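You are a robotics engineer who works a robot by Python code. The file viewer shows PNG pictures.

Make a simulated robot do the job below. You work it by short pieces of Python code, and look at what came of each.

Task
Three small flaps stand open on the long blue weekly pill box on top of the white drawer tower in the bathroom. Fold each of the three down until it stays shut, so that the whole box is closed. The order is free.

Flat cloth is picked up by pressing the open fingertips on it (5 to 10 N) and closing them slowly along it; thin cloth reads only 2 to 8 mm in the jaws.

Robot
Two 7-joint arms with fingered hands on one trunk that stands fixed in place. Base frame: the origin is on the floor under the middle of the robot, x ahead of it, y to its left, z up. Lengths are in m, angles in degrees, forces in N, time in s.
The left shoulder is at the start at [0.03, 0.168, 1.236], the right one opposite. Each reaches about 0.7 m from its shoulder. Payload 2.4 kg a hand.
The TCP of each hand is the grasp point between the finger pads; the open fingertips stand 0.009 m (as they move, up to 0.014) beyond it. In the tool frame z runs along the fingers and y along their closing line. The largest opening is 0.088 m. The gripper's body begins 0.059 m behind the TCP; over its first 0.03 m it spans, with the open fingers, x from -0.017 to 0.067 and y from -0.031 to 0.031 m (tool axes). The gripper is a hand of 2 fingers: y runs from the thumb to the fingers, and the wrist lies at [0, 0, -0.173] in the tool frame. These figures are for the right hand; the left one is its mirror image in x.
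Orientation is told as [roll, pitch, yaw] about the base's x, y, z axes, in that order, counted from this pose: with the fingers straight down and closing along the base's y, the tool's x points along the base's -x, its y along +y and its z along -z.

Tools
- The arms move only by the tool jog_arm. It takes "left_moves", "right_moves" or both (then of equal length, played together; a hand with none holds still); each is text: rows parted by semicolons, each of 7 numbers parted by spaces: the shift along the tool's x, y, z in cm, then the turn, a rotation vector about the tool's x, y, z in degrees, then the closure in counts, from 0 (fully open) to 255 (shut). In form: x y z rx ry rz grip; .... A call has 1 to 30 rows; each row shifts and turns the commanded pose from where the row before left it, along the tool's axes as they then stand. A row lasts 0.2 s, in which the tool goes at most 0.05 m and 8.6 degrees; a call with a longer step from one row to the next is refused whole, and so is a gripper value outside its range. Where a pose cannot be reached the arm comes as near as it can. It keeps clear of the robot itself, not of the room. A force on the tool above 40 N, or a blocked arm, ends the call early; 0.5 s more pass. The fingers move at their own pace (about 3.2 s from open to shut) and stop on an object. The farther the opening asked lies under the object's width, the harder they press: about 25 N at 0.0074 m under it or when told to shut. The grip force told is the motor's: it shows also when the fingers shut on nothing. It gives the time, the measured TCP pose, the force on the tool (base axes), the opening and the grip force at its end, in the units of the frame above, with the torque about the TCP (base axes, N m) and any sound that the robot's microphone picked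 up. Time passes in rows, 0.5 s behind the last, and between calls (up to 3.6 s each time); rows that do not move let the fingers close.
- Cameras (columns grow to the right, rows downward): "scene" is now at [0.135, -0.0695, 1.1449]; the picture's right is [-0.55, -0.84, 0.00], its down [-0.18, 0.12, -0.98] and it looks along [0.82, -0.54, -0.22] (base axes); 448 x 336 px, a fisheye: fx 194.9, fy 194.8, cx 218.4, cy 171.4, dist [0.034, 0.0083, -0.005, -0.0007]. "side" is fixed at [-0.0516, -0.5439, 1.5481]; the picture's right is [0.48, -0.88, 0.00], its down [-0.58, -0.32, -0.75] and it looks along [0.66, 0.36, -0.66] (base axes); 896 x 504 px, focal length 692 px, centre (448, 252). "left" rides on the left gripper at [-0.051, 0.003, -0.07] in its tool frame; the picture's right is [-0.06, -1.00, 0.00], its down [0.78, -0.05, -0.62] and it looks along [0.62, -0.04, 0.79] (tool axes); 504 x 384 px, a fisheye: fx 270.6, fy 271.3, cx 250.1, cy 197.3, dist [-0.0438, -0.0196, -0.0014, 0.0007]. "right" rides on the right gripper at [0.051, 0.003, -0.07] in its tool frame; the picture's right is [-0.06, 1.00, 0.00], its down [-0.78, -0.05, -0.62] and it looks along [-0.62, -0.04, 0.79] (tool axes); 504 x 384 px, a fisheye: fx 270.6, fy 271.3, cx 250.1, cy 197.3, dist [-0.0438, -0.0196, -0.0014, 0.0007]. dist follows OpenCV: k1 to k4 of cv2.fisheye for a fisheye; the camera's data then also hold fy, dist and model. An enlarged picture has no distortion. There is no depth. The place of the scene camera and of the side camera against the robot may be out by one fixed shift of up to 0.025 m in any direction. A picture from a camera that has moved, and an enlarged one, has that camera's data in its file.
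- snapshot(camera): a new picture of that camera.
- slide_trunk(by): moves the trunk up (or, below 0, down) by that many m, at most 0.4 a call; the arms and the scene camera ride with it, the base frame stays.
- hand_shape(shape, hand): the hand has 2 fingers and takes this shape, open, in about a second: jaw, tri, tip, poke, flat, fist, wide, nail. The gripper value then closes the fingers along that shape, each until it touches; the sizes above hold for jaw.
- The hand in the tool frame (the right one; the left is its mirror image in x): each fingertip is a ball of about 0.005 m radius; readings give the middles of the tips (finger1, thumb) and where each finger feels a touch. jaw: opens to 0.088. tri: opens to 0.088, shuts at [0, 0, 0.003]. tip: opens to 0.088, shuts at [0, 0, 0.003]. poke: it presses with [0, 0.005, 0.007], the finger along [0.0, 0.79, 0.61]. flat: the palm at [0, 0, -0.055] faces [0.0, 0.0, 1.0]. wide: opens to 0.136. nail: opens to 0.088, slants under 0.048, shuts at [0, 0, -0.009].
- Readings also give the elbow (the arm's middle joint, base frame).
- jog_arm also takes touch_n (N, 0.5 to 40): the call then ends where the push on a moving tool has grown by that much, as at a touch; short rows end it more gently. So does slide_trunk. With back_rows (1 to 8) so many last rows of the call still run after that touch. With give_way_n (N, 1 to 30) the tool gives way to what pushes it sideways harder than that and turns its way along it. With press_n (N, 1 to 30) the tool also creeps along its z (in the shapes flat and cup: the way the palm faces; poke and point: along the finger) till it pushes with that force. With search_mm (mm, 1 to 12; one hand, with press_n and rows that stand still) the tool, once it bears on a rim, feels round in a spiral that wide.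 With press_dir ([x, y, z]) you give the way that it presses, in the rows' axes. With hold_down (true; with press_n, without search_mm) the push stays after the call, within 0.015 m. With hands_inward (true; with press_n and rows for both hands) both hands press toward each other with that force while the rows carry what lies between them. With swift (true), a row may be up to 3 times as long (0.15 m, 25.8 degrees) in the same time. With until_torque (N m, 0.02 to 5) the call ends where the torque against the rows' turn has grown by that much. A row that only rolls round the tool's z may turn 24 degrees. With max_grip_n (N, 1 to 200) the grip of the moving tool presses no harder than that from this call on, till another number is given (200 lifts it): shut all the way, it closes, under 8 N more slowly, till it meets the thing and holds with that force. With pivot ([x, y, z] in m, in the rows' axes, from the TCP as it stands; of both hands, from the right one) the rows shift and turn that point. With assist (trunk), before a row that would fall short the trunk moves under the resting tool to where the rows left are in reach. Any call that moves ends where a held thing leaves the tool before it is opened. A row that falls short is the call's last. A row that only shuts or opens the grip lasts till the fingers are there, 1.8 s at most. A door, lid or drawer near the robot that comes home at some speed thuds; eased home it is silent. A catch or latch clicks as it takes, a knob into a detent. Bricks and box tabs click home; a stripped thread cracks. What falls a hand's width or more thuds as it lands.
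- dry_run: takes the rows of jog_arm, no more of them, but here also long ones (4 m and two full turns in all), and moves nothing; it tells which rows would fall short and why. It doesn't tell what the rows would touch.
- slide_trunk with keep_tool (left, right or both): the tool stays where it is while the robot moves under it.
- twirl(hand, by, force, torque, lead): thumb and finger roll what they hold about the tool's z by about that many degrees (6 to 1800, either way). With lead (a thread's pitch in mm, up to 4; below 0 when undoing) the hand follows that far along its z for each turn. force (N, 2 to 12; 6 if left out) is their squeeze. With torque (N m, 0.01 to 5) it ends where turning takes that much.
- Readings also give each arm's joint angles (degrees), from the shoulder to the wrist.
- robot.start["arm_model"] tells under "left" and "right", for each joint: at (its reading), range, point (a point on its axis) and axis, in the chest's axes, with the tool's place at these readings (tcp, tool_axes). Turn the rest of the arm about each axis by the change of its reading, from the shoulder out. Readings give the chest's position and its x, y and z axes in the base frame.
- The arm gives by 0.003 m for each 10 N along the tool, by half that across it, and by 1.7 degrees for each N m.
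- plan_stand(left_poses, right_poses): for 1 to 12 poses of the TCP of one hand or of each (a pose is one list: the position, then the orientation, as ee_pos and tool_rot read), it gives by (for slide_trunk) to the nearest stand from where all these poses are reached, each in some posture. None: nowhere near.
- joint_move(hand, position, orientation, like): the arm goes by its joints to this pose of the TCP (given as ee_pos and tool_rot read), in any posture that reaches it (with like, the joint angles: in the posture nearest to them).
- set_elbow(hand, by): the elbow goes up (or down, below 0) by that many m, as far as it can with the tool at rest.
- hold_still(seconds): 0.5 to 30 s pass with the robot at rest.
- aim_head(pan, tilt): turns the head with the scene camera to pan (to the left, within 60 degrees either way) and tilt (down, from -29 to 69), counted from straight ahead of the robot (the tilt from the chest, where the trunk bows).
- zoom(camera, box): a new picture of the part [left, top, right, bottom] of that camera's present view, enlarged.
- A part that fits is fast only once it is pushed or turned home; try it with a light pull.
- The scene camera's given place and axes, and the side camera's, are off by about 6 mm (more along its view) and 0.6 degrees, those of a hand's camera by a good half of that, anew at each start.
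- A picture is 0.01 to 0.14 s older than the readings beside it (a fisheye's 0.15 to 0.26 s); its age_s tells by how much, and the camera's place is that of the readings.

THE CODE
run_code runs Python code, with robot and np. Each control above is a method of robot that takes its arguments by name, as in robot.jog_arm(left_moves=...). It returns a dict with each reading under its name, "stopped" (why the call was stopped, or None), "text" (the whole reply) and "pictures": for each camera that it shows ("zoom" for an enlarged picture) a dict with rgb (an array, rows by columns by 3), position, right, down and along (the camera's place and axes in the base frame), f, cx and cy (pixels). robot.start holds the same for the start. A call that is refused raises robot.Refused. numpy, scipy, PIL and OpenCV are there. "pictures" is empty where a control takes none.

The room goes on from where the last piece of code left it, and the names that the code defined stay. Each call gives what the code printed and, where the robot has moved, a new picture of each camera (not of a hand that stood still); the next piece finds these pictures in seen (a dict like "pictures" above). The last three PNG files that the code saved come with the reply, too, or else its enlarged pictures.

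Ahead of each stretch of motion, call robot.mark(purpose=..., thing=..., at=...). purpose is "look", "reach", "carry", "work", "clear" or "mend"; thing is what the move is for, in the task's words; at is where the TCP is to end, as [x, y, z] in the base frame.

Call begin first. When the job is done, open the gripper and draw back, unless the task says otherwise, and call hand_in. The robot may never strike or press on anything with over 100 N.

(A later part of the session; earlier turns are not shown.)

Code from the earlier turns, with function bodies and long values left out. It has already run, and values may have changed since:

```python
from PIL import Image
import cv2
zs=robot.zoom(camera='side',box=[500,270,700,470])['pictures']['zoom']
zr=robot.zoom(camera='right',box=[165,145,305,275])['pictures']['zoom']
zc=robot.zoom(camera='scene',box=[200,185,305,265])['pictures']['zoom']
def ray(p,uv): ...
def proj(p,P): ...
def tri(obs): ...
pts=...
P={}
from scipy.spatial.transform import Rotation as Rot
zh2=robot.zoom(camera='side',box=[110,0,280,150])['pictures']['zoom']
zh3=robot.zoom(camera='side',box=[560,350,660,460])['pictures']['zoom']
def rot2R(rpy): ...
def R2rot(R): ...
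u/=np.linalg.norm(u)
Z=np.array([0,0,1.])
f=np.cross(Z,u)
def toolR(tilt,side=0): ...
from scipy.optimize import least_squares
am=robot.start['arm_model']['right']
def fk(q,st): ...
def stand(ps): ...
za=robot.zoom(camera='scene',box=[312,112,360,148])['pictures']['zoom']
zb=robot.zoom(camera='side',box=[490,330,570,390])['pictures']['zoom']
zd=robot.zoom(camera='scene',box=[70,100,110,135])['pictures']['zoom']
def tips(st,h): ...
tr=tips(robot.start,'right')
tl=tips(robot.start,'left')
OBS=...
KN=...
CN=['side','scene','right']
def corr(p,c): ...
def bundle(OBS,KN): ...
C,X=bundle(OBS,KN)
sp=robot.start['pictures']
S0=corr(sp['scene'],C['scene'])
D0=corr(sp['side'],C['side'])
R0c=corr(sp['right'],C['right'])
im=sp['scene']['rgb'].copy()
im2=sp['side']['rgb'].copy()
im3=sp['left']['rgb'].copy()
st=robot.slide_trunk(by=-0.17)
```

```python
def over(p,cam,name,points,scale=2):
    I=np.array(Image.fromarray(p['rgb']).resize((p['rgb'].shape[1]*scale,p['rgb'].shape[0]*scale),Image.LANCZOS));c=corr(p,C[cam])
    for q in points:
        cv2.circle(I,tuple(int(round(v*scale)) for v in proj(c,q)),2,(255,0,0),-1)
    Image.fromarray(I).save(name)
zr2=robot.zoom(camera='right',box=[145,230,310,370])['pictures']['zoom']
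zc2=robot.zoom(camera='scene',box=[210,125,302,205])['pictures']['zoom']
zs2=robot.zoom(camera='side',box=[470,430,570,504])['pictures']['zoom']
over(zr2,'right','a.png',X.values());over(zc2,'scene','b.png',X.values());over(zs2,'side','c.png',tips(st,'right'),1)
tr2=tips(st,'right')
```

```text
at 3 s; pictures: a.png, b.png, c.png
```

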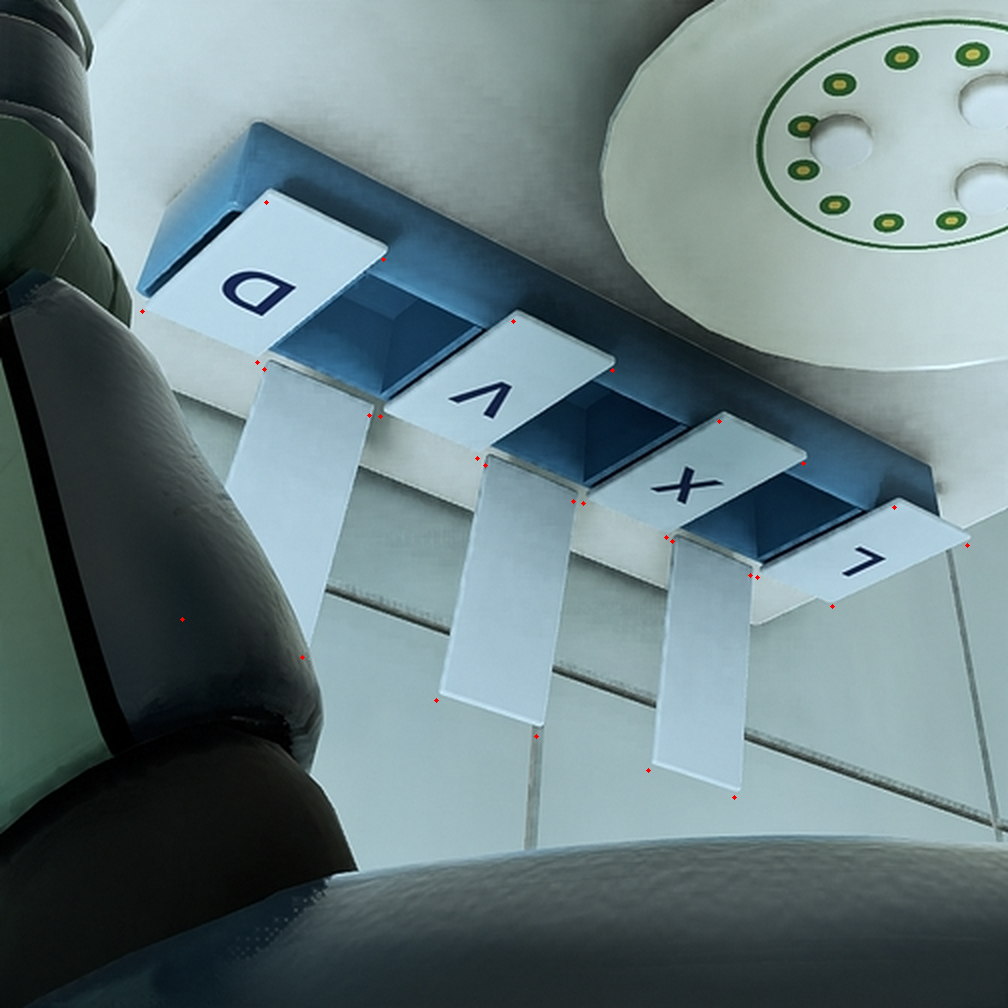

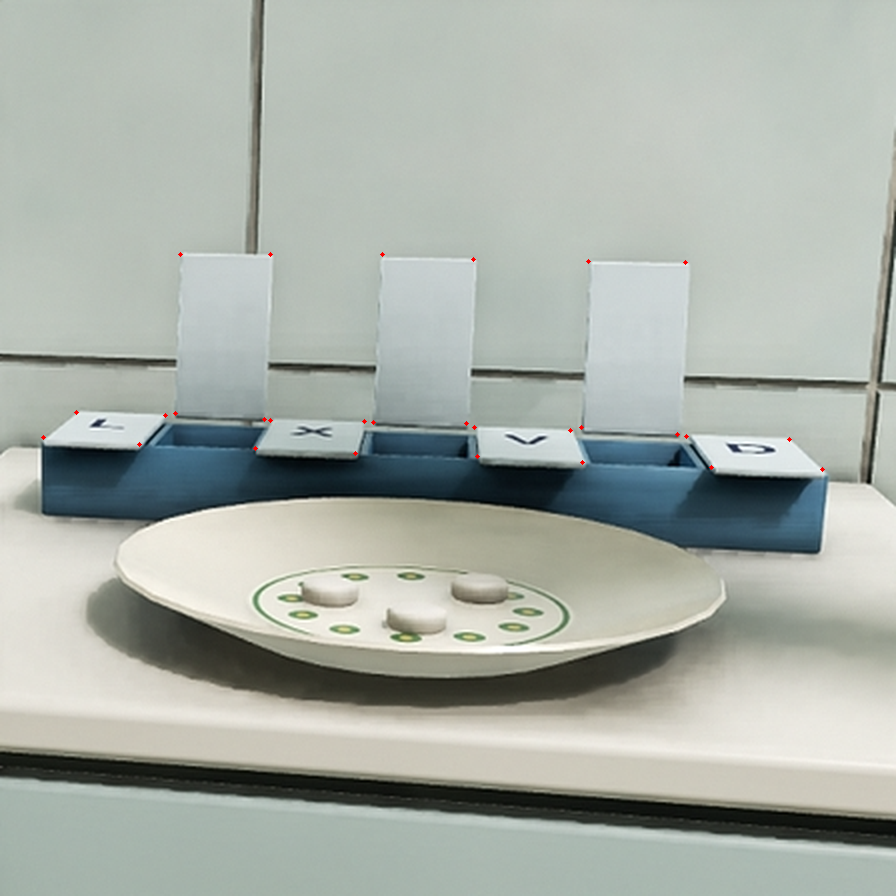

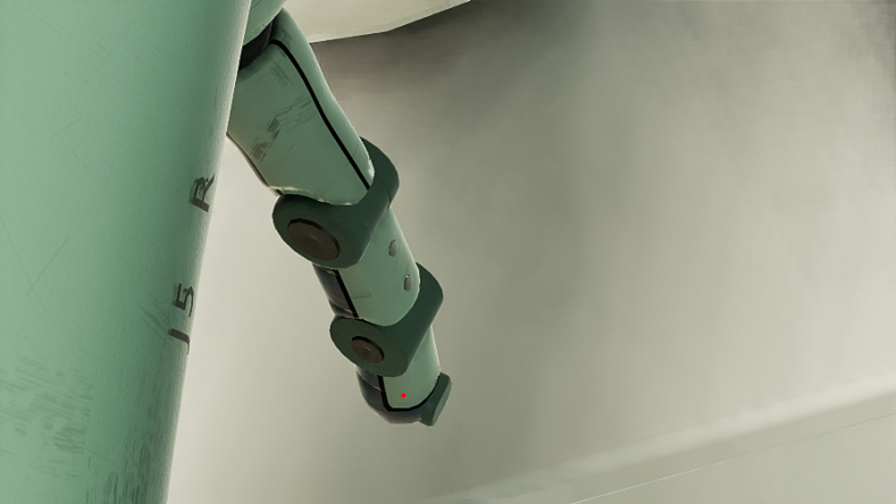

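```python
o2={'D_fo':(271,190),'D_fS':(388,249),'D_bo':(146,302),'D_bS':(260,357),'V_fS':(517,311),'V_fJ':(617,362),'V_bS':(383,410),'V_bJ':(482,455),'X_fJ':(724,413),'X_fM':(807,456),'X_bJ':(587,496),'X_bM':(669,534),'L_fM':(898,499),'L_fo':(970,537),'L_bM':(760,570),'L_bo':(833,601),'J_tipV':(439,693),'J_tipX':(542,725),'M_tipX':(653,763),'M_tipL':(740,792)}
OBS+=[('right',zr2,k,np.array(v)/2) for k,v in o2.items()]
o3={'M_tipL':(180,253),'M_tipX':(273,255),'J_tipX':(381,257),'J_tipV':(476,259),'S_tipV':(589,261),'S_tipD':(689,263),'L_fo':(41,443),'L_fM':(141,446),'X_fM':(254,451),'X_fJ':(358,455),'V_fJ':(477,461),'V_fS':(586,465),'D_fS':(712,470),'D_fo':(826,475)}
OBS+=[('scene',zc2,k,np.array(v)/2) for k,v in o3.items()]
KN+=[('side',zs2,tr2[1],(400,386))]
C,X=bundle(OBS,KN)
for c in C: print(c,C[c][:3],np.degrees(C[c][3:]))
def frame():
    global u,f,O
    u=X['L_bo']-X['D_bo']+X['L_fo']-X['D_fo'];u[2]=0;u/=np.linalg.norm(u);f=np.cross(Z,u)
    O=np.mean([X[k] for k in X if '_b' in k],0)
frame()
def B(p): d=np.array(p)-O;return np.array([d@f,d@u,d[2]])*1000
def W(a,b,c): return O+(a*f+b*u+c*Z)/1000
print(O,u,f)
for k in X: print(k,B(X[k]).round(1))
cs=lambda p:corr(p,C['side']);cr=lambda p:corr(p,C['right']);cc=lambda p:corr(p,C['scene'])
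q,e=tri([(cs(zh3),(394,461)),(cr(zr2),(128,61)),(cc(zc2),(410,276))]);print('box front bottom',B(q),e)
q,e=tri([(cs(zh3),(400,406)),(cr(zr2),(118,103))]);print('box front top',B(q),e)
q,e=tri([(cs(zs),(507,98)),(cr(zr),(250,383))]);print('wall',B(q),e)
q,e=tri([(cs(zs),(205,324)),(cr(zr2),(420,72)),(cc(zc2),(240,291))]);print('pill',B(q),e)
print('tcp',B(st['right_ee_pos']),'shoulder',B(fk(st['right_joint angles'],st)[2][1]))
```

```text
rms 0.3772217727260357
side [ 0.0125  0.0005 -0.0117] [-0.111  -0.122  -0.0142]
scene [ 0.014  -0.0102 -0.0022] [-0.0974  0.1414 -0.2372]
right [-0.0033  0.0023 -0.0035] [0.5123 0.0416 0.1762]
[ 0.5073 -0.45    0.8955] [0.7092 0.705  0.    ] [-0.705   0.7092  0.    ]
D_bS [ -0.3 -76.   -0. ]
D_bo [   0.2 -103.8   -0.5]
D_fS [ 48.9 -76.2  -0.2]
D_fo [  49.5 -103.6    0.2]
J_hV [ -0.4 -13.7   0.8]
J_hX [-0.5 13.5  0.2]
J_tipV [ -9.4 -13.8  48.8]
J_tipX [-9.5 13.5 48.7]
L_bM [-0.2 76.2 -0.3]
L_bo [  0.8 103.7  -0.1]
L_fM [49.3 75.5 -0.1]
L_fo [ 48.9 103.6  -0.1]
M_hL [ 0.7 72.8  0.8]
M_hX [-0.4 45.9 -0.2]
M_tipL [-9.4 73.6 48.7]
M_tipX [-9.5 46.1 48.8]
S_hD [ -1.2 -73.6  -0.1]
S_hV [ -0.  -46.6   1. ]
S_tipD [ -9.6 -73.3  49.1]
S_tipV [ -9.8 -46.2  48.8]
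V_bJ [ -0.1 -16.2   0.5]
V_bS [ -0.3 -43.7   0.1]
V_fJ [ 49.1 -16.2  -0.1]
V_fS [ 49.2 -43.9  -0.1]
X_bJ [ 0.2 16.   0.2]
X_bM [-0.3 43.8  0. ]
X_fJ [49.3 15.7 -0.1]
X_fM [49.  43.5 -0.1]
box front bottom [  38.3483 -106.6973  -23.07  ] [array([-0.4, -0.4]), array([-0.3,  0.1]), array([0. , 0.2])]
box front top [  39.5139 -105.5367   -1.0926] [array([0.2, 0.9]), array([0.3, 0.4])]
wall [-77.0556  65.796  -13.1254] [array([-0.9, 15.5]), array([ 4.4, 13.7])]
pill [119.297  -16.5619 -15.5172] [array([-0.1,  1.5]), array([0.1, 1.1]), array([-0.6, -0.2])]
tcp [ 207.1272 -142.2904   87.428 ] shoulder [ 522.1603 -126.163   168.0725]
at 3 s; pictures: none, as the robot has not moved
```

```python
from scipy.interpolate import CubicSpline
from scipy.spatial.transform import Slerp
TILT=25;RT=toolR(TILT)
def tcp(c,R=None):
    R=RT if R is None else R
    return W(*c)-R@np.array([0,-.0005,.003])
def ball(st): return B(np.mean(tips(st,'right'),0))
def rows(st,poses,grip=255,start=None):
    p,R=(np.array(st['right_ee_pos']),rot2R(st['right_tool_rot'])) if start is None else start;out=[]
    for i,(p2,R2) in enumerate(poses):
        d=R.T@(p2-p)*100;rv=Rot.from_matrix(R.T@R2).as_rotvec(degrees=True)
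        g=grip if np.isscalar(grip) else grip[i]
        out.append(' '.join('%.3f'%v for v in list(d)+list(rv))+' %d'%g);p,R=p2,R2
    return ';'.join(out)
def arc(uu,ths,s=8,rend=33.5,t=TILT):
    t=np.radians(t);w=np.array([np.sin(t),np.cos(t)]);m=np.array([np.cos(t),-np.sin(t)]);par=90-np.degrees(t);out=[]
    for th in ths:
        a=np.radians(th);d=np.array([np.cos(a),np.sin(a)]);n=np.array([-np.sin(a),np.cos(a)])
        c=49.5*d-5.5*m-s*w if th>=par else (rend+(49.5-s-rend)*th/par)*d+5.5*n
        out.append((c[0],uu,c[1]))
    return out
def bez(ctrl,ts):
    from math import comb
    ctrl=np.array(ctrl,float);n=len(ctrl)-1
    return [sum(comb(n,i)*t**i*(1-t)**(n-i)*ctrl[i] for i in range(n+1)) for t in ts]
N=18;s_=np.arange(1,N+1)/N;e_=3*s_**2-2*s_**3
path=bez([ball(st),(110,-85,85),(20,-60,80),(-16,-60,74),(-22,-60,54)],e_)
sl=Slerp([0,1],Rot.from_matrix([rot2R(st['right_tool_rot']),RT]))
Rs=[sl(min(1,e/0.92)).as_matrix() for e in e_]
app=[(tcp(c,R),R) for c,R in zip(path,Rs)]
print(np.round(path,1));print(np.round(arc(-60,range(101,0,-10)),1))
print(robot.dry_run(right_moves=rows(st,app))['text'])
test=app[2::3]
for uu in (-60,0,60): test+=[(tcp(c),RT) for c in [(-15,uu,68),(-24,uu,46)]+arc(uu,[70,35,0])]
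print(robot.dry_run(right_moves=rows(st,test))['text'])
```

```text
[[ 204.  -140.6   83.9]
 [ 194.2 -135.    83.9]
 [ 178.9 -126.6   84. ]
 [ 159.3 -116.6   83.9]
 [ 136.7 -105.9   83.5]
 [ 112.3  -95.4   82.8]
 [  87.7  -85.9   81.8]
 [  64.   -77.8   80.3]
 [  42.6  -71.4   78.4]
 [  24.1  -66.7   76. ]
 [   9.1  -63.6   73.1]
 [  -2.3  -61.7   69.9]
 [ -10.5  -60.6   66.4]
 [ -15.9  -60.2   62.9]
 [ -19.2  -60.    59.5]
 [ -21.   -60.    56.6]
 [ -21.8  -60.    54.7]
 [ -22.   -60.    54. ]]
[[-17.8 -60.   43.7]
 [ -9.2 -60.   44.6]
 [ -0.6 -60.   44. ]
 [  7.7 -60.   41.9]
 [ 15.1 -60.   38.5]
 [ 20.8 -60.   34.4]
 [ 25.5 -60.   29.4]
 [ 29.2 -60.   23.9]
 [ 31.7 -60.   18.1]
 [ 33.2 -60.   12. ]
 [ 33.5 -60.    6.1]]
every row is in reach
right fingertips at the last pose, as now bent (base frame): [[0.515, -0.472, 0.95], [0.444, -0.541, 0.95]]
every row is in reach
right fingertips at the last pose, as now bent (base frame): [[0.561, -0.348, 0.901], [0.491, -0.418, 0.902]]
at 3 s; pictures: scene, side
```

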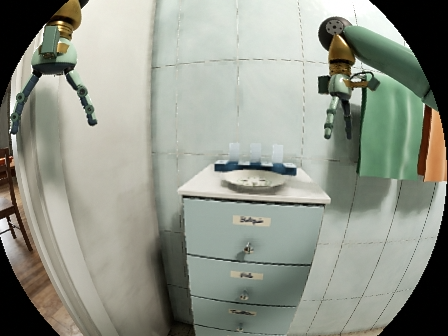

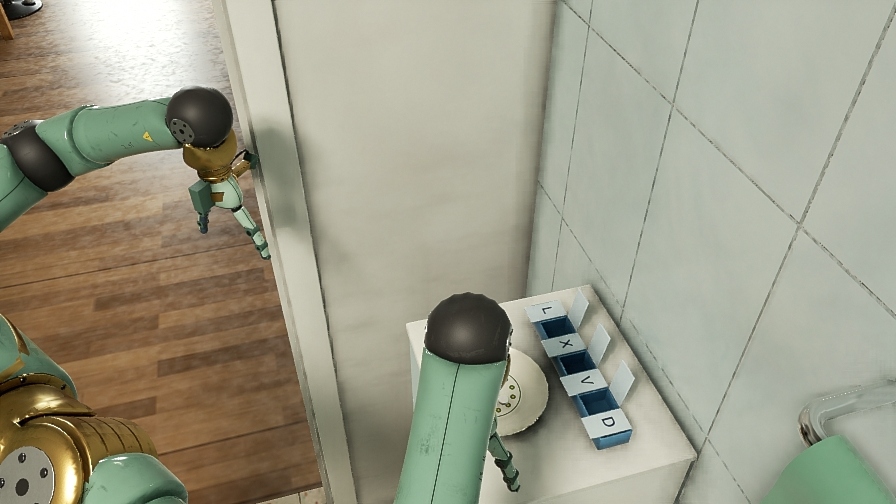

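```python
def show(st):
    print('stopped',st['stopped']);print('\n'.join(l for l in st['text'].split('\n') if not l.startswith(('left_','chest ax','head','trunk'))));print('ball',ball(st).round(1),[B(t).round(1) for t in tips(st,'right')])
robot.mark(purpose='reach',thing='first open flap of the pill box',at=[float(v) for v in app[-1][0]])
st=robot.jog_arm(right_moves=rows(st,app));show(st)
def look(box_r=[170,110,340,280]):
    global a1,a2,a3
    a1=robot.zoom(camera='right',box=box_r)['pictures']['zoom']
    a2=robot.zoom(camera='scene',box=[210,110,302,195])['pictures']['zoom']
    a3=robot.zoom(camera='side',box=[500,280,680,460])['pictures']['zoom']
    pp=list(X.values())+tips(st,'right')
    over(a1,'right','a.png',pp);over(a2,'scene','b.png',pp);over(a3,'side','c.png',pp,1)
look()
```

```text
stopped None
time_s: 7.5
right_ee_pos: [0.4771, -0.5041, 0.951]
right_tool_rot: [0.1, -25.2, -45.1]
right_wrist_force: [0.8, -0.5, 0.0]
right_moment: [0.0, 0.0, 0.02]
right_width: 0.0023
right_grip_force: 0.1
right_shape: jaw
right_fingertips: [[-0.0008, 0.0009, 0.003], [-0.0002, -0.0134, 0.0036]]
right_joint angles: [-50.5, 116.3, 47.8, 64.2, 90.5, -66.1, -45.9]
right_elbow: [0.177, -0.4012, 1.1209]
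right joints allow a turn about the tool's z of: [220.0, -120.0]
chest position: [0.0327, -0.0013, 1.0658]
ball [-18.9 -65.8  52.7] [array([-19.1, -58.7,  53.2]), array([-18.8, -73. ,  52.3])]
at 8 s; pictures: scene, right, side, a.png, b.png, c.png
```

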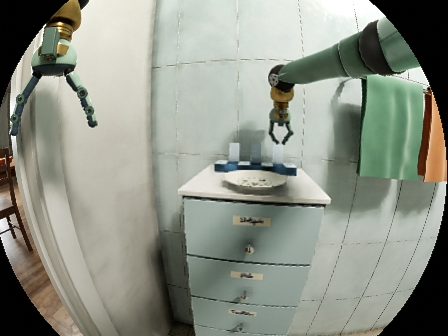

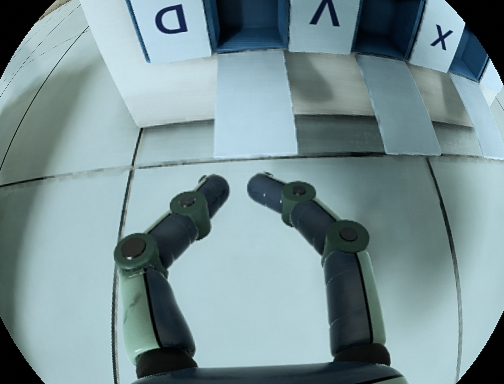

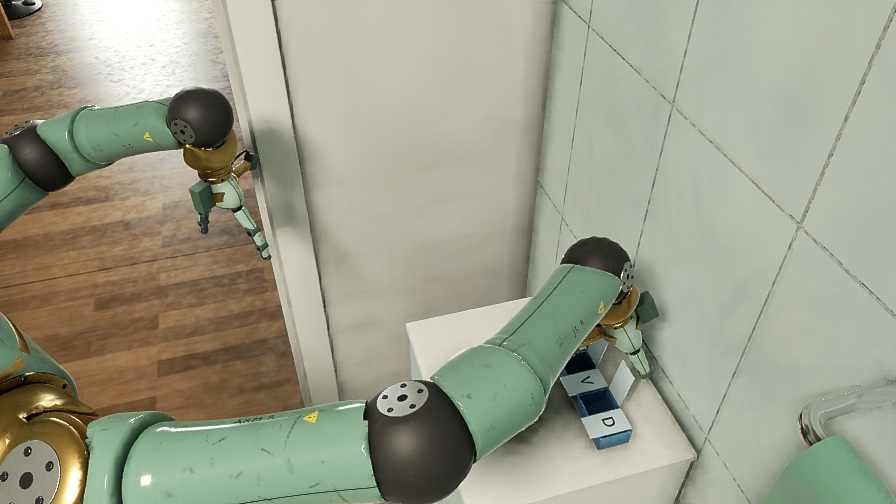

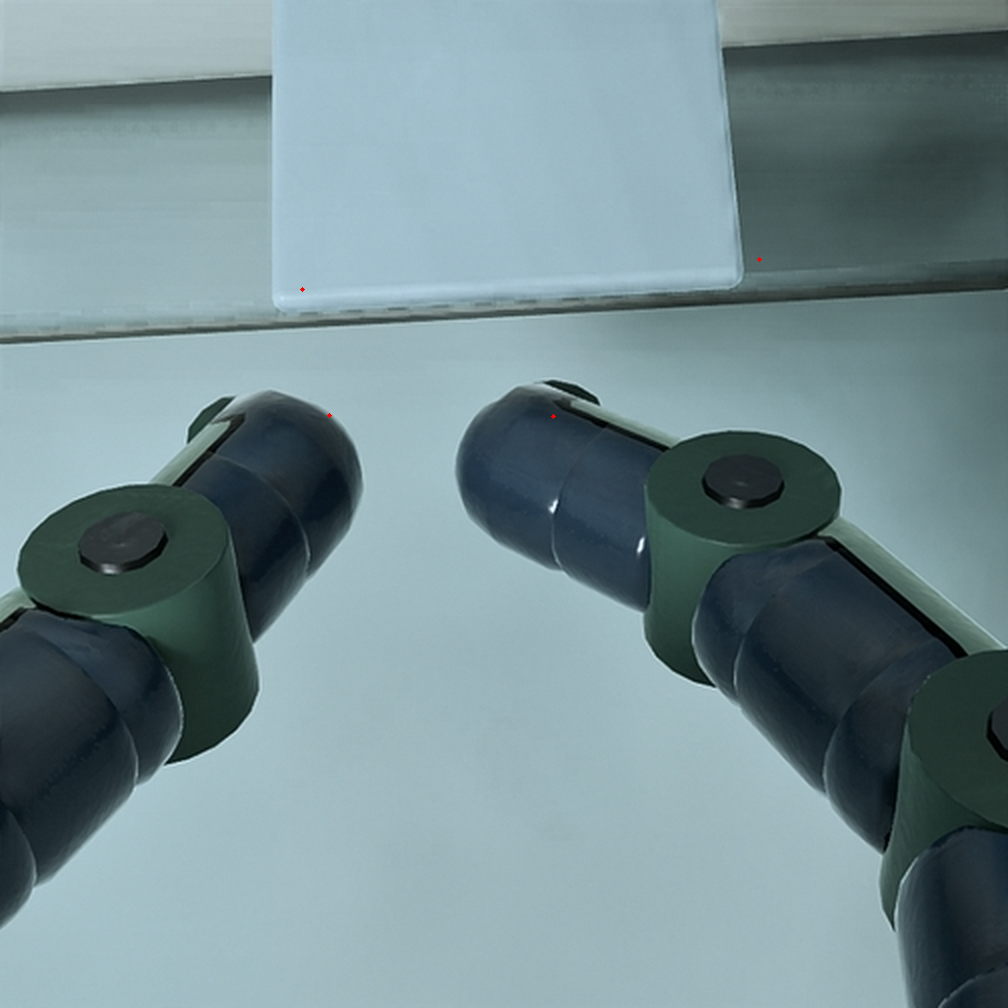

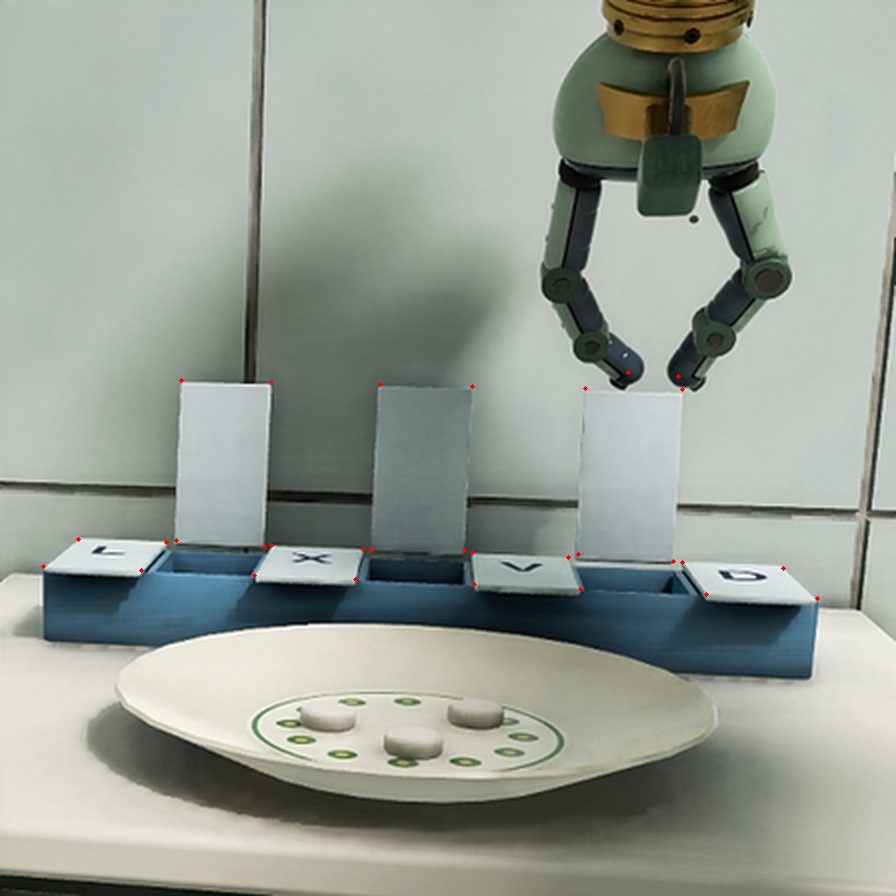

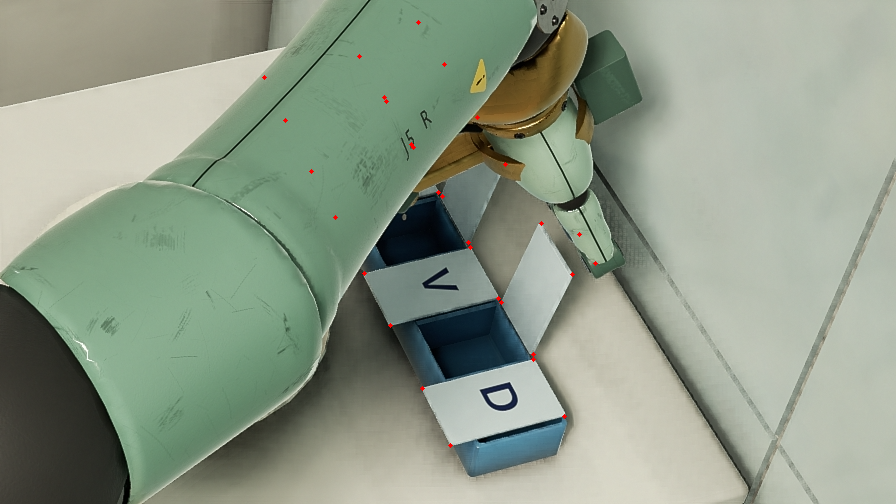

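```python
sn=robot.snapshot(camera='right');print(sn.get('right_fingertips'),sn.get('right_ee_pos'))
if sn.get('right_fingertips') is not None: st=sn
TOFF=np.mean(st['right_fingertips'],0)
def tcp(c,R=None):
    R=RT if R is None else R
    return W(*c)-R@TOFF
def fold(uu): return arc(uu,[101,92,83,74,65,55,45,35,25,16,10],s=6)+[(33.3,uu,z) for z in (10,8.5,7.5,6.5,5.5,4.5,3.5)]
path=[(-21,-62,49),(-20.5,-60,45.5)]+fold(-60)
ps=[(tcp(c),RT) for c in path]
robot.mark(purpose='work',thing='first open flap of the pill box',at=[float(v) for v in ps[-1][0]])
st=robot.jog_arm(right_moves=rows(st,ps),touch_n=7);show(st)
look([150,70,350,270])
```

```text
None None
stopped None
time_s: 12.7
right_ee_pos: [0.4474, -0.4654, 0.9043]
right_tool_rot: [0.0, -24.8, -45.2]
right_wrist_force: [-0.1, 0.0, 1.1]
right_moment: [0.03, -0.02, 0.04]
right_width: 0.0019
right_grip_force: 3.2
right_shape: jaw
right_fingertips: [[0.0001, 0.0019, 0.0046], [-0.0001, -0.0059, 0.0004]]
right_joint angles: [-47.2, 108.4, 42.7, 85.2, 80.1, -64.5, -29.9]
right_elbow: [0.1445, -0.4181, 1.1091]
right joints allow a turn about the tool's z of: [200.0, -140.0]
chest position: [0.0326, -0.0012, 1.0658]
heard: thud
ball [ 30.3 -55.4   6.6] [array([ 29.5, -51.5,   4.6]), array([ 31.1, -59.3,   8.5])]
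at 13 s; pictures: scene, right, side, a.png, b.png, c.png
```

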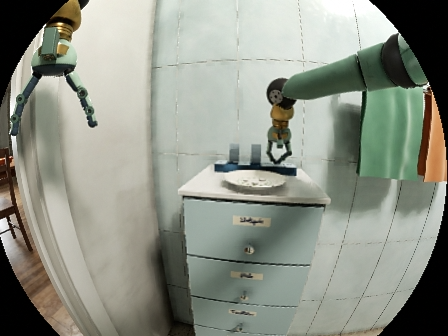

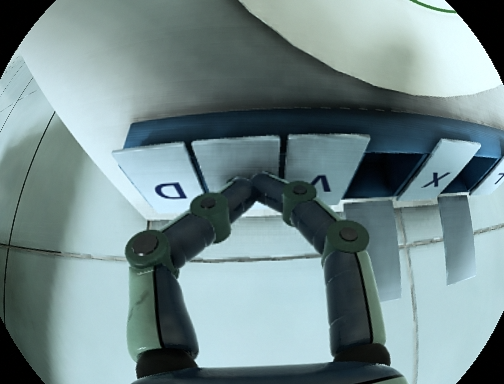

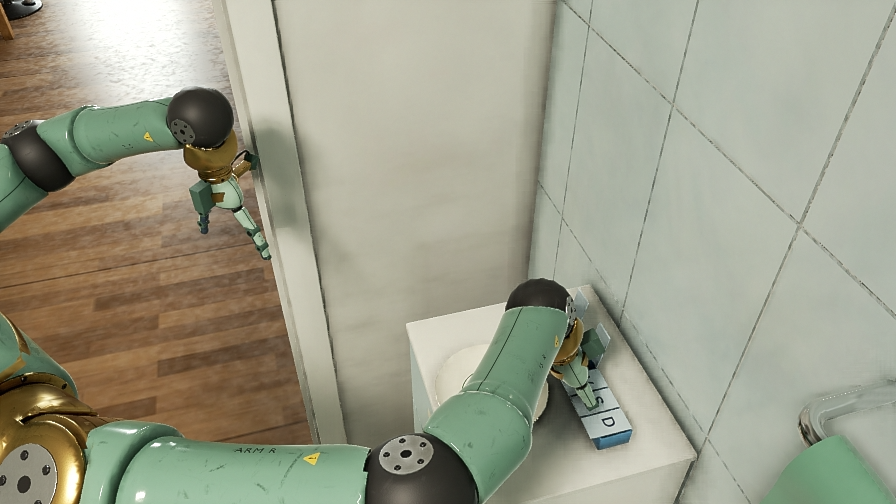

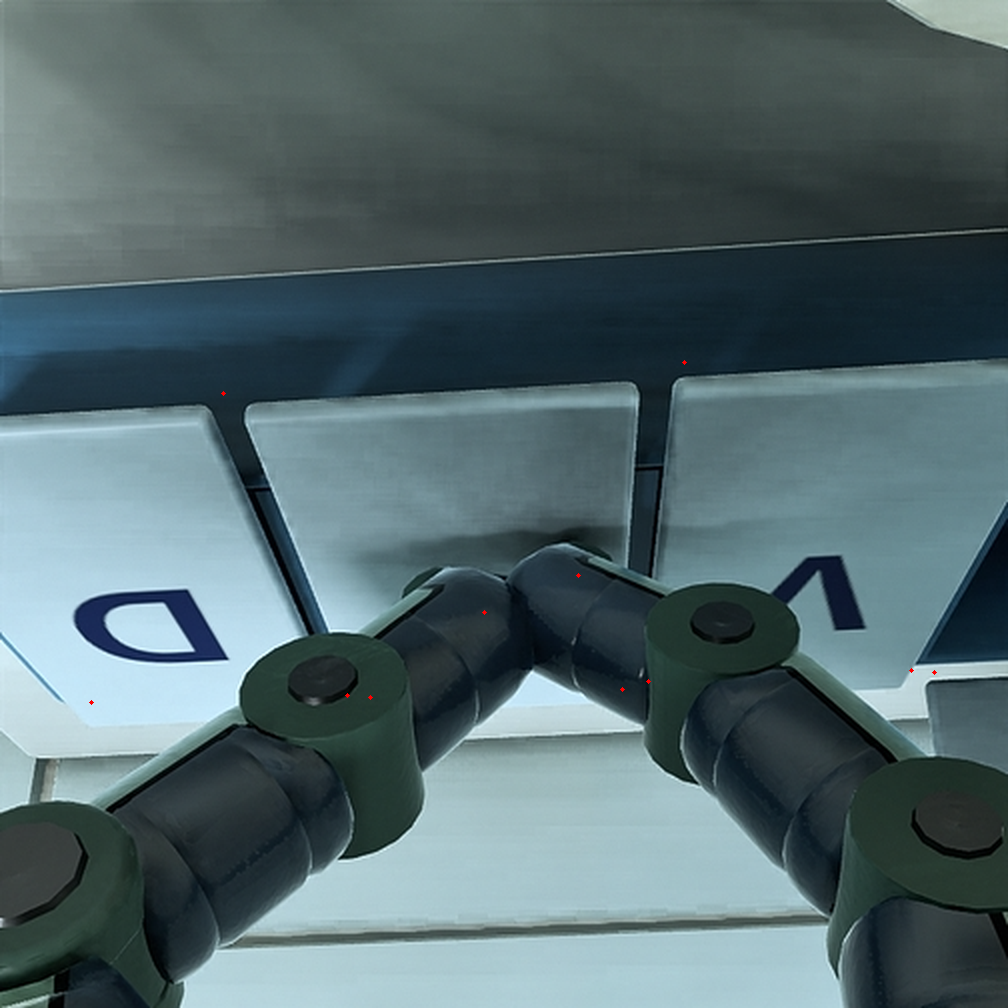

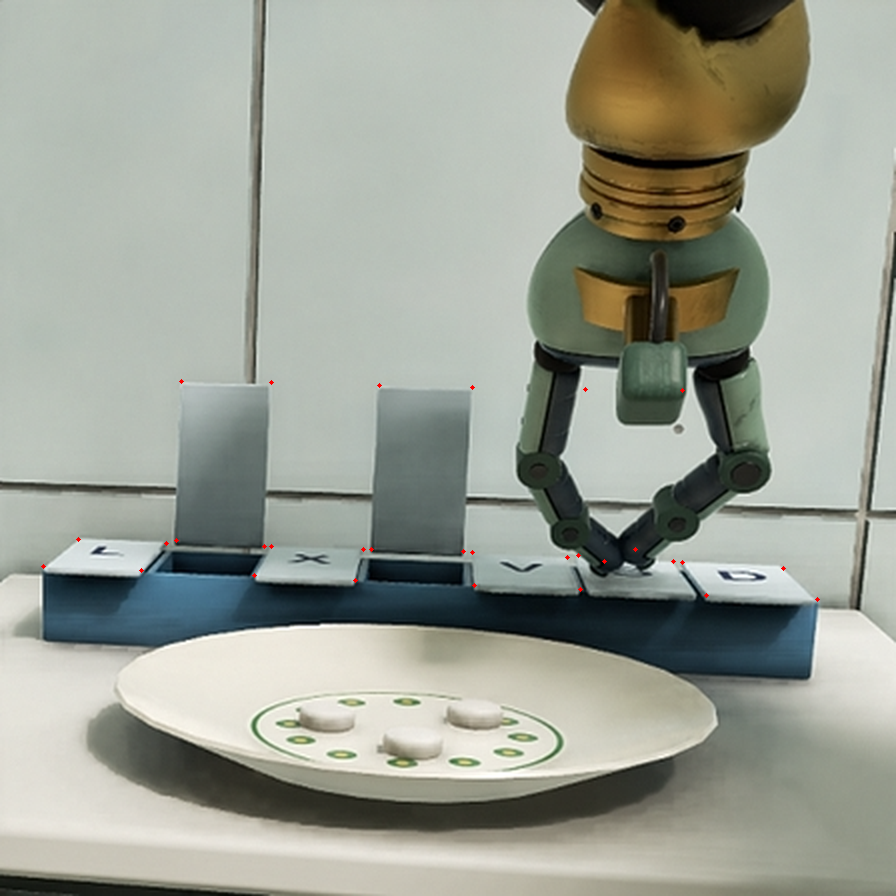

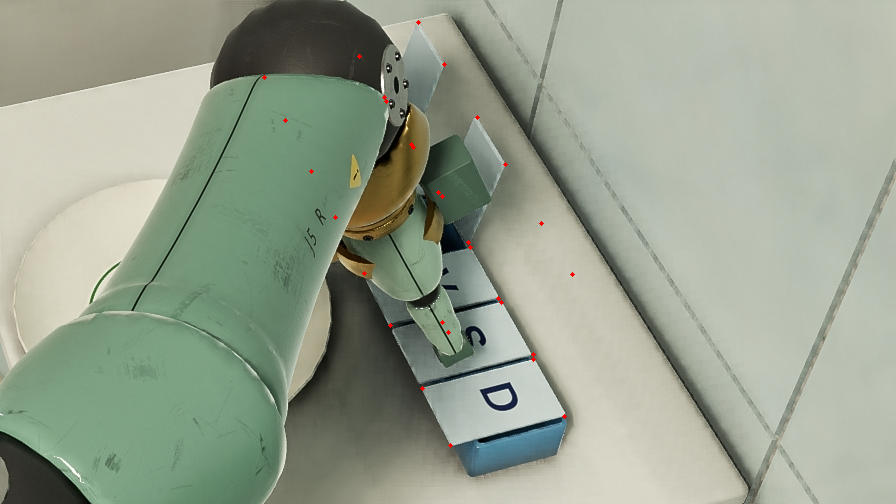

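```python
p0=robot.start['pictures']['right'];Rt0=rot2R(robot.start['right_tool_rot'])
CAMP=Rt0.T@(p0['position']-np.array(robot.start['right_ee_pos']));CAMR=Rt0.T@np.stack([p0['right'],p0['down'],p0['along']],1)
def now():
    p=robot.snapshot(camera='right')['pictures']['right']
    R=Rot.from_matrix(np.stack([p['right'],p['down'],p['along']],1)@CAMR.T).as_matrix()
    return p['position']-R@CAMP,R
pn,Rn=now();print(pn,R2rot(Rn),B(pn))
robot.mark(purpose='work',thing='first open flap of the pill box',at=[float(v) for v in pn-.002*Z])
st=robot.jog_arm(right_moves=';'.join(['0 0 0 0 0 0 255']*4),press_n=5,press_dir=[float(v) for v in Rn.T@(-Z)]);show(st)
print(B(st['right_ee_pos']),B(now()[0]))
look([150,70,350,270])
```

```text
[ 0.4453 -0.4653  0.9064] [  0.1838 -24.523  -45.2149] [ 32.8313 -54.8107  10.89  ]
stopped None
time_s: 14.0
right_ee_pos: [0.4471, -0.4661, 0.9029]
right_tool_rot: [0.0, -24.8, -45.2]
right_wrist_force: [0.9, -0.7, 6.0]
right_mean force: [0.57, -0.11, 4.26]
right_moment: [0.02, 0.01, -0.01]
right_width: 0.0023
right_grip_force: 13.2
right_shape: jaw
right_fingertips: [[0.0, 0.0003, 0.0026], [0.0002, -0.0091, 0.0018]]
right_touch: [[0.0034, -0.001, 0.0089], [0.0027, -0.0101, 0.0084]]
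right_joint angles: [-47.5, 108.6, 42.7, 84.9, 80.2, -64.0, -29.9]
right_elbow: [0.1469, -0.4204, 1.108]
right joints allow a turn about the tool's z of: [200.0, -140.0]
chest position: [0.0323, -0.0008, 1.0658]
ball [ 30.2 -58.5   5.4] [array([ 29.9, -53.8,   5.1]), array([ 30.5, -63.2,   5.7])]
[ 31.0401 -54.0775   7.428 ] [ 32.1815 -55.082    9.6619]
at 14 s; pictures: scene, side, a.png, b.png, c.png
```

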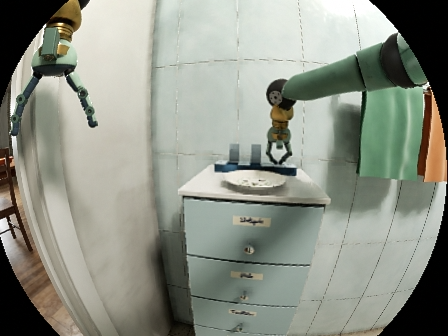

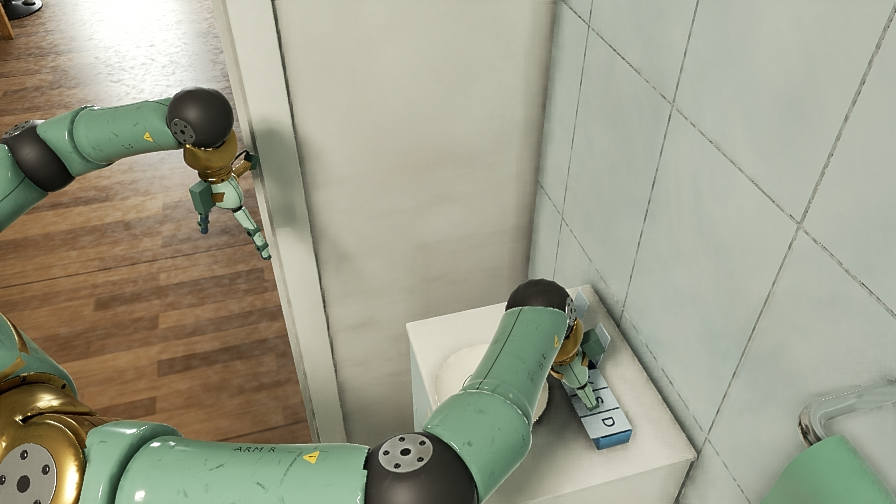

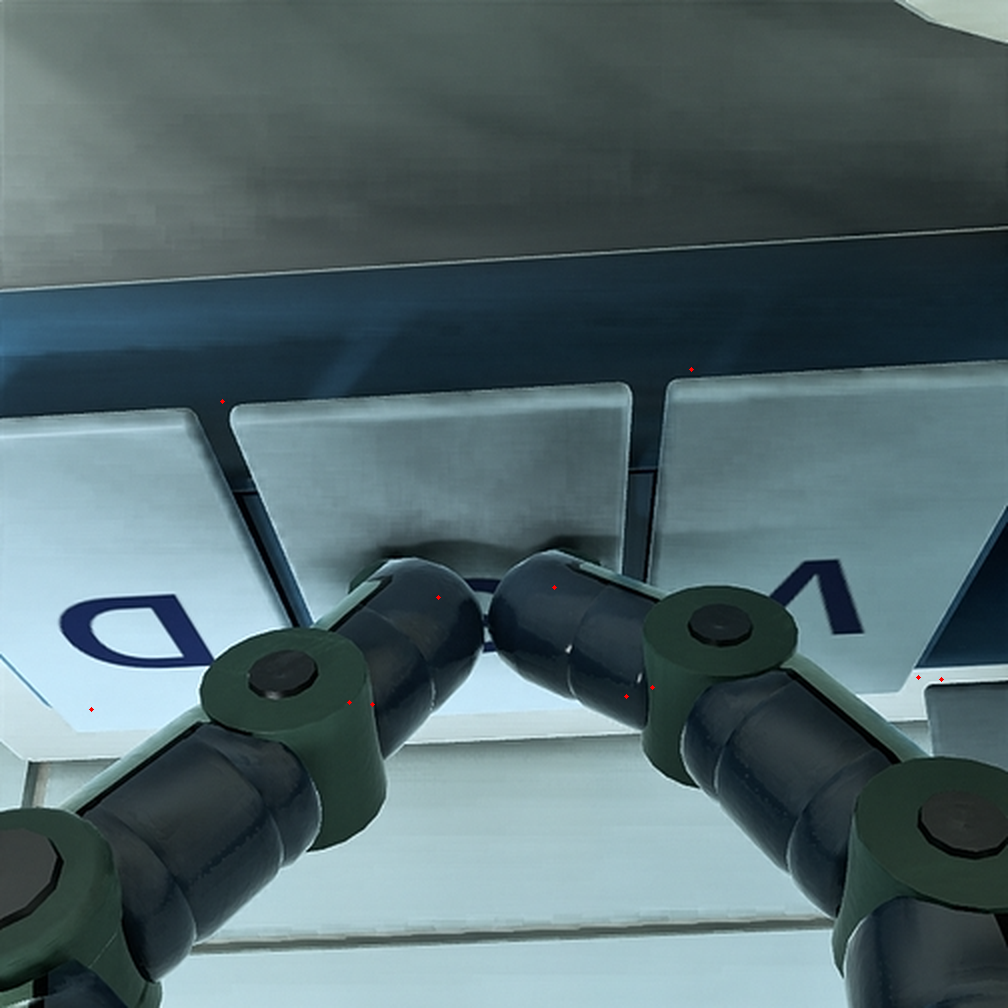

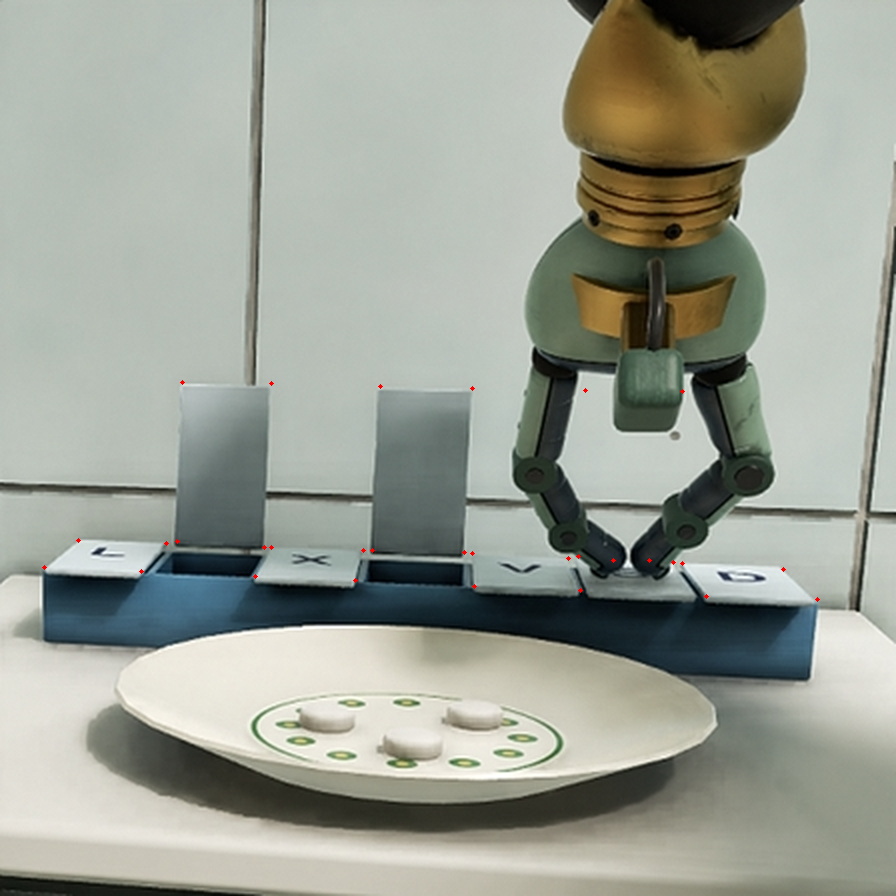

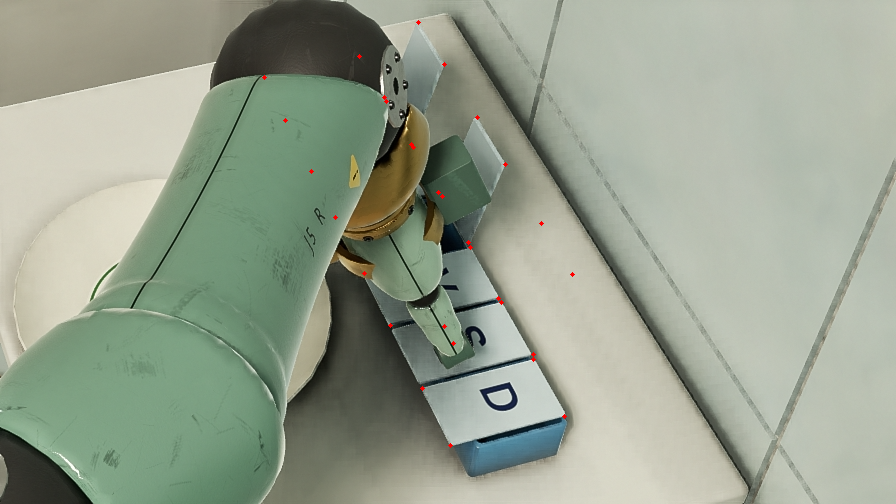

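```python
TOFF=np.array([0,-.003,.0025])
FING=[(0,.002,.004),(0,.014,-.006),(0,.022,-.022),(0,.02,-.04),(0,-.008,.002),(0,-.02,-.009),(0,-.032,-.024),(0,-.026,-.04)]
def clear(ps,us):
    G=np.array([W(-9.5*a,uu+b,48.8*a) for uu in us for a in np.linspace(0,1,15) for b in np.linspace(-13.7,13.7,10)])
    return np.round([min(np.linalg.norm(G-(p+R@np.array(q)),axis=1).min() for q in FING)*1000-6.5 for p,R in ps],1)
def hop(st,uu,N=11):
    c0=B(np.array(st['right_ee_pos'])+rot2R(st['right_tool_rot'])@TOFF)
    s_=np.arange(1,N+1)/N;e_=.35*s_+.65*(3*s_**2-2*s_**3)
    return [(tcp(c),RT) for c in bez([c0,c0+(0,0,35),(-12,uu-45,72),(-24,uu,72),(-21,uu,45.5)],e_)]
ps=hop(st,0);cl=clear(ps,[0,60]);print(cl)
assert cl.min()>2
robot.mark(purpose='reach',thing='second open flap of the pill box',at=[float(v) for v in ps[-1][0]])
st=robot.jog_arm(right_moves=rows(st,ps));show(st)
look([150,70,350,270])
```

```text
[38.2 37.  32.6 24.5 16.   8.7  7.3  8.2  7.   5.3  3.1]
stopped stopped in row 2 (right hand): the held thing left the tool; the commanded pose is now the measured one
time_s: 14.7
right_ee_pos: [0.4483, -0.4668, 0.9134]
right_tool_rot: [0.1, -25.1, -45.2]
right_wrist_force: [0.1, 0.3, 0.4]
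right_moment: [0.0, -0.01, 0.02]
right_width: 0.002
right_grip_force: 25.4
right_shape: jaw
right_fingertips: [[-0.0006, -0.0042, 0.0003], [0.0002, -0.0083, 0.0022]]
right_joint angles: [-46.1, 108.6, 42.9, 84.8, 80.4, -65.4, -30.6]
right_elbow: [0.1438, -0.4184, 1.1104]
right joints allow a turn about the tool's z of: [200.0, -140.0]
chest position: [0.0325, -0.0012, 1.0658]
stopped in row 2 (right hand): the held thing left the tool; the commanded pose is now the measured one
ball [ 29.  -60.   16.9] [array([ 29. , -57.9,  17.9]), array([ 28.9, -62. ,  15.8])]
at 15 s; pictures: scene, right, side, a.png, b.png, c.png
```

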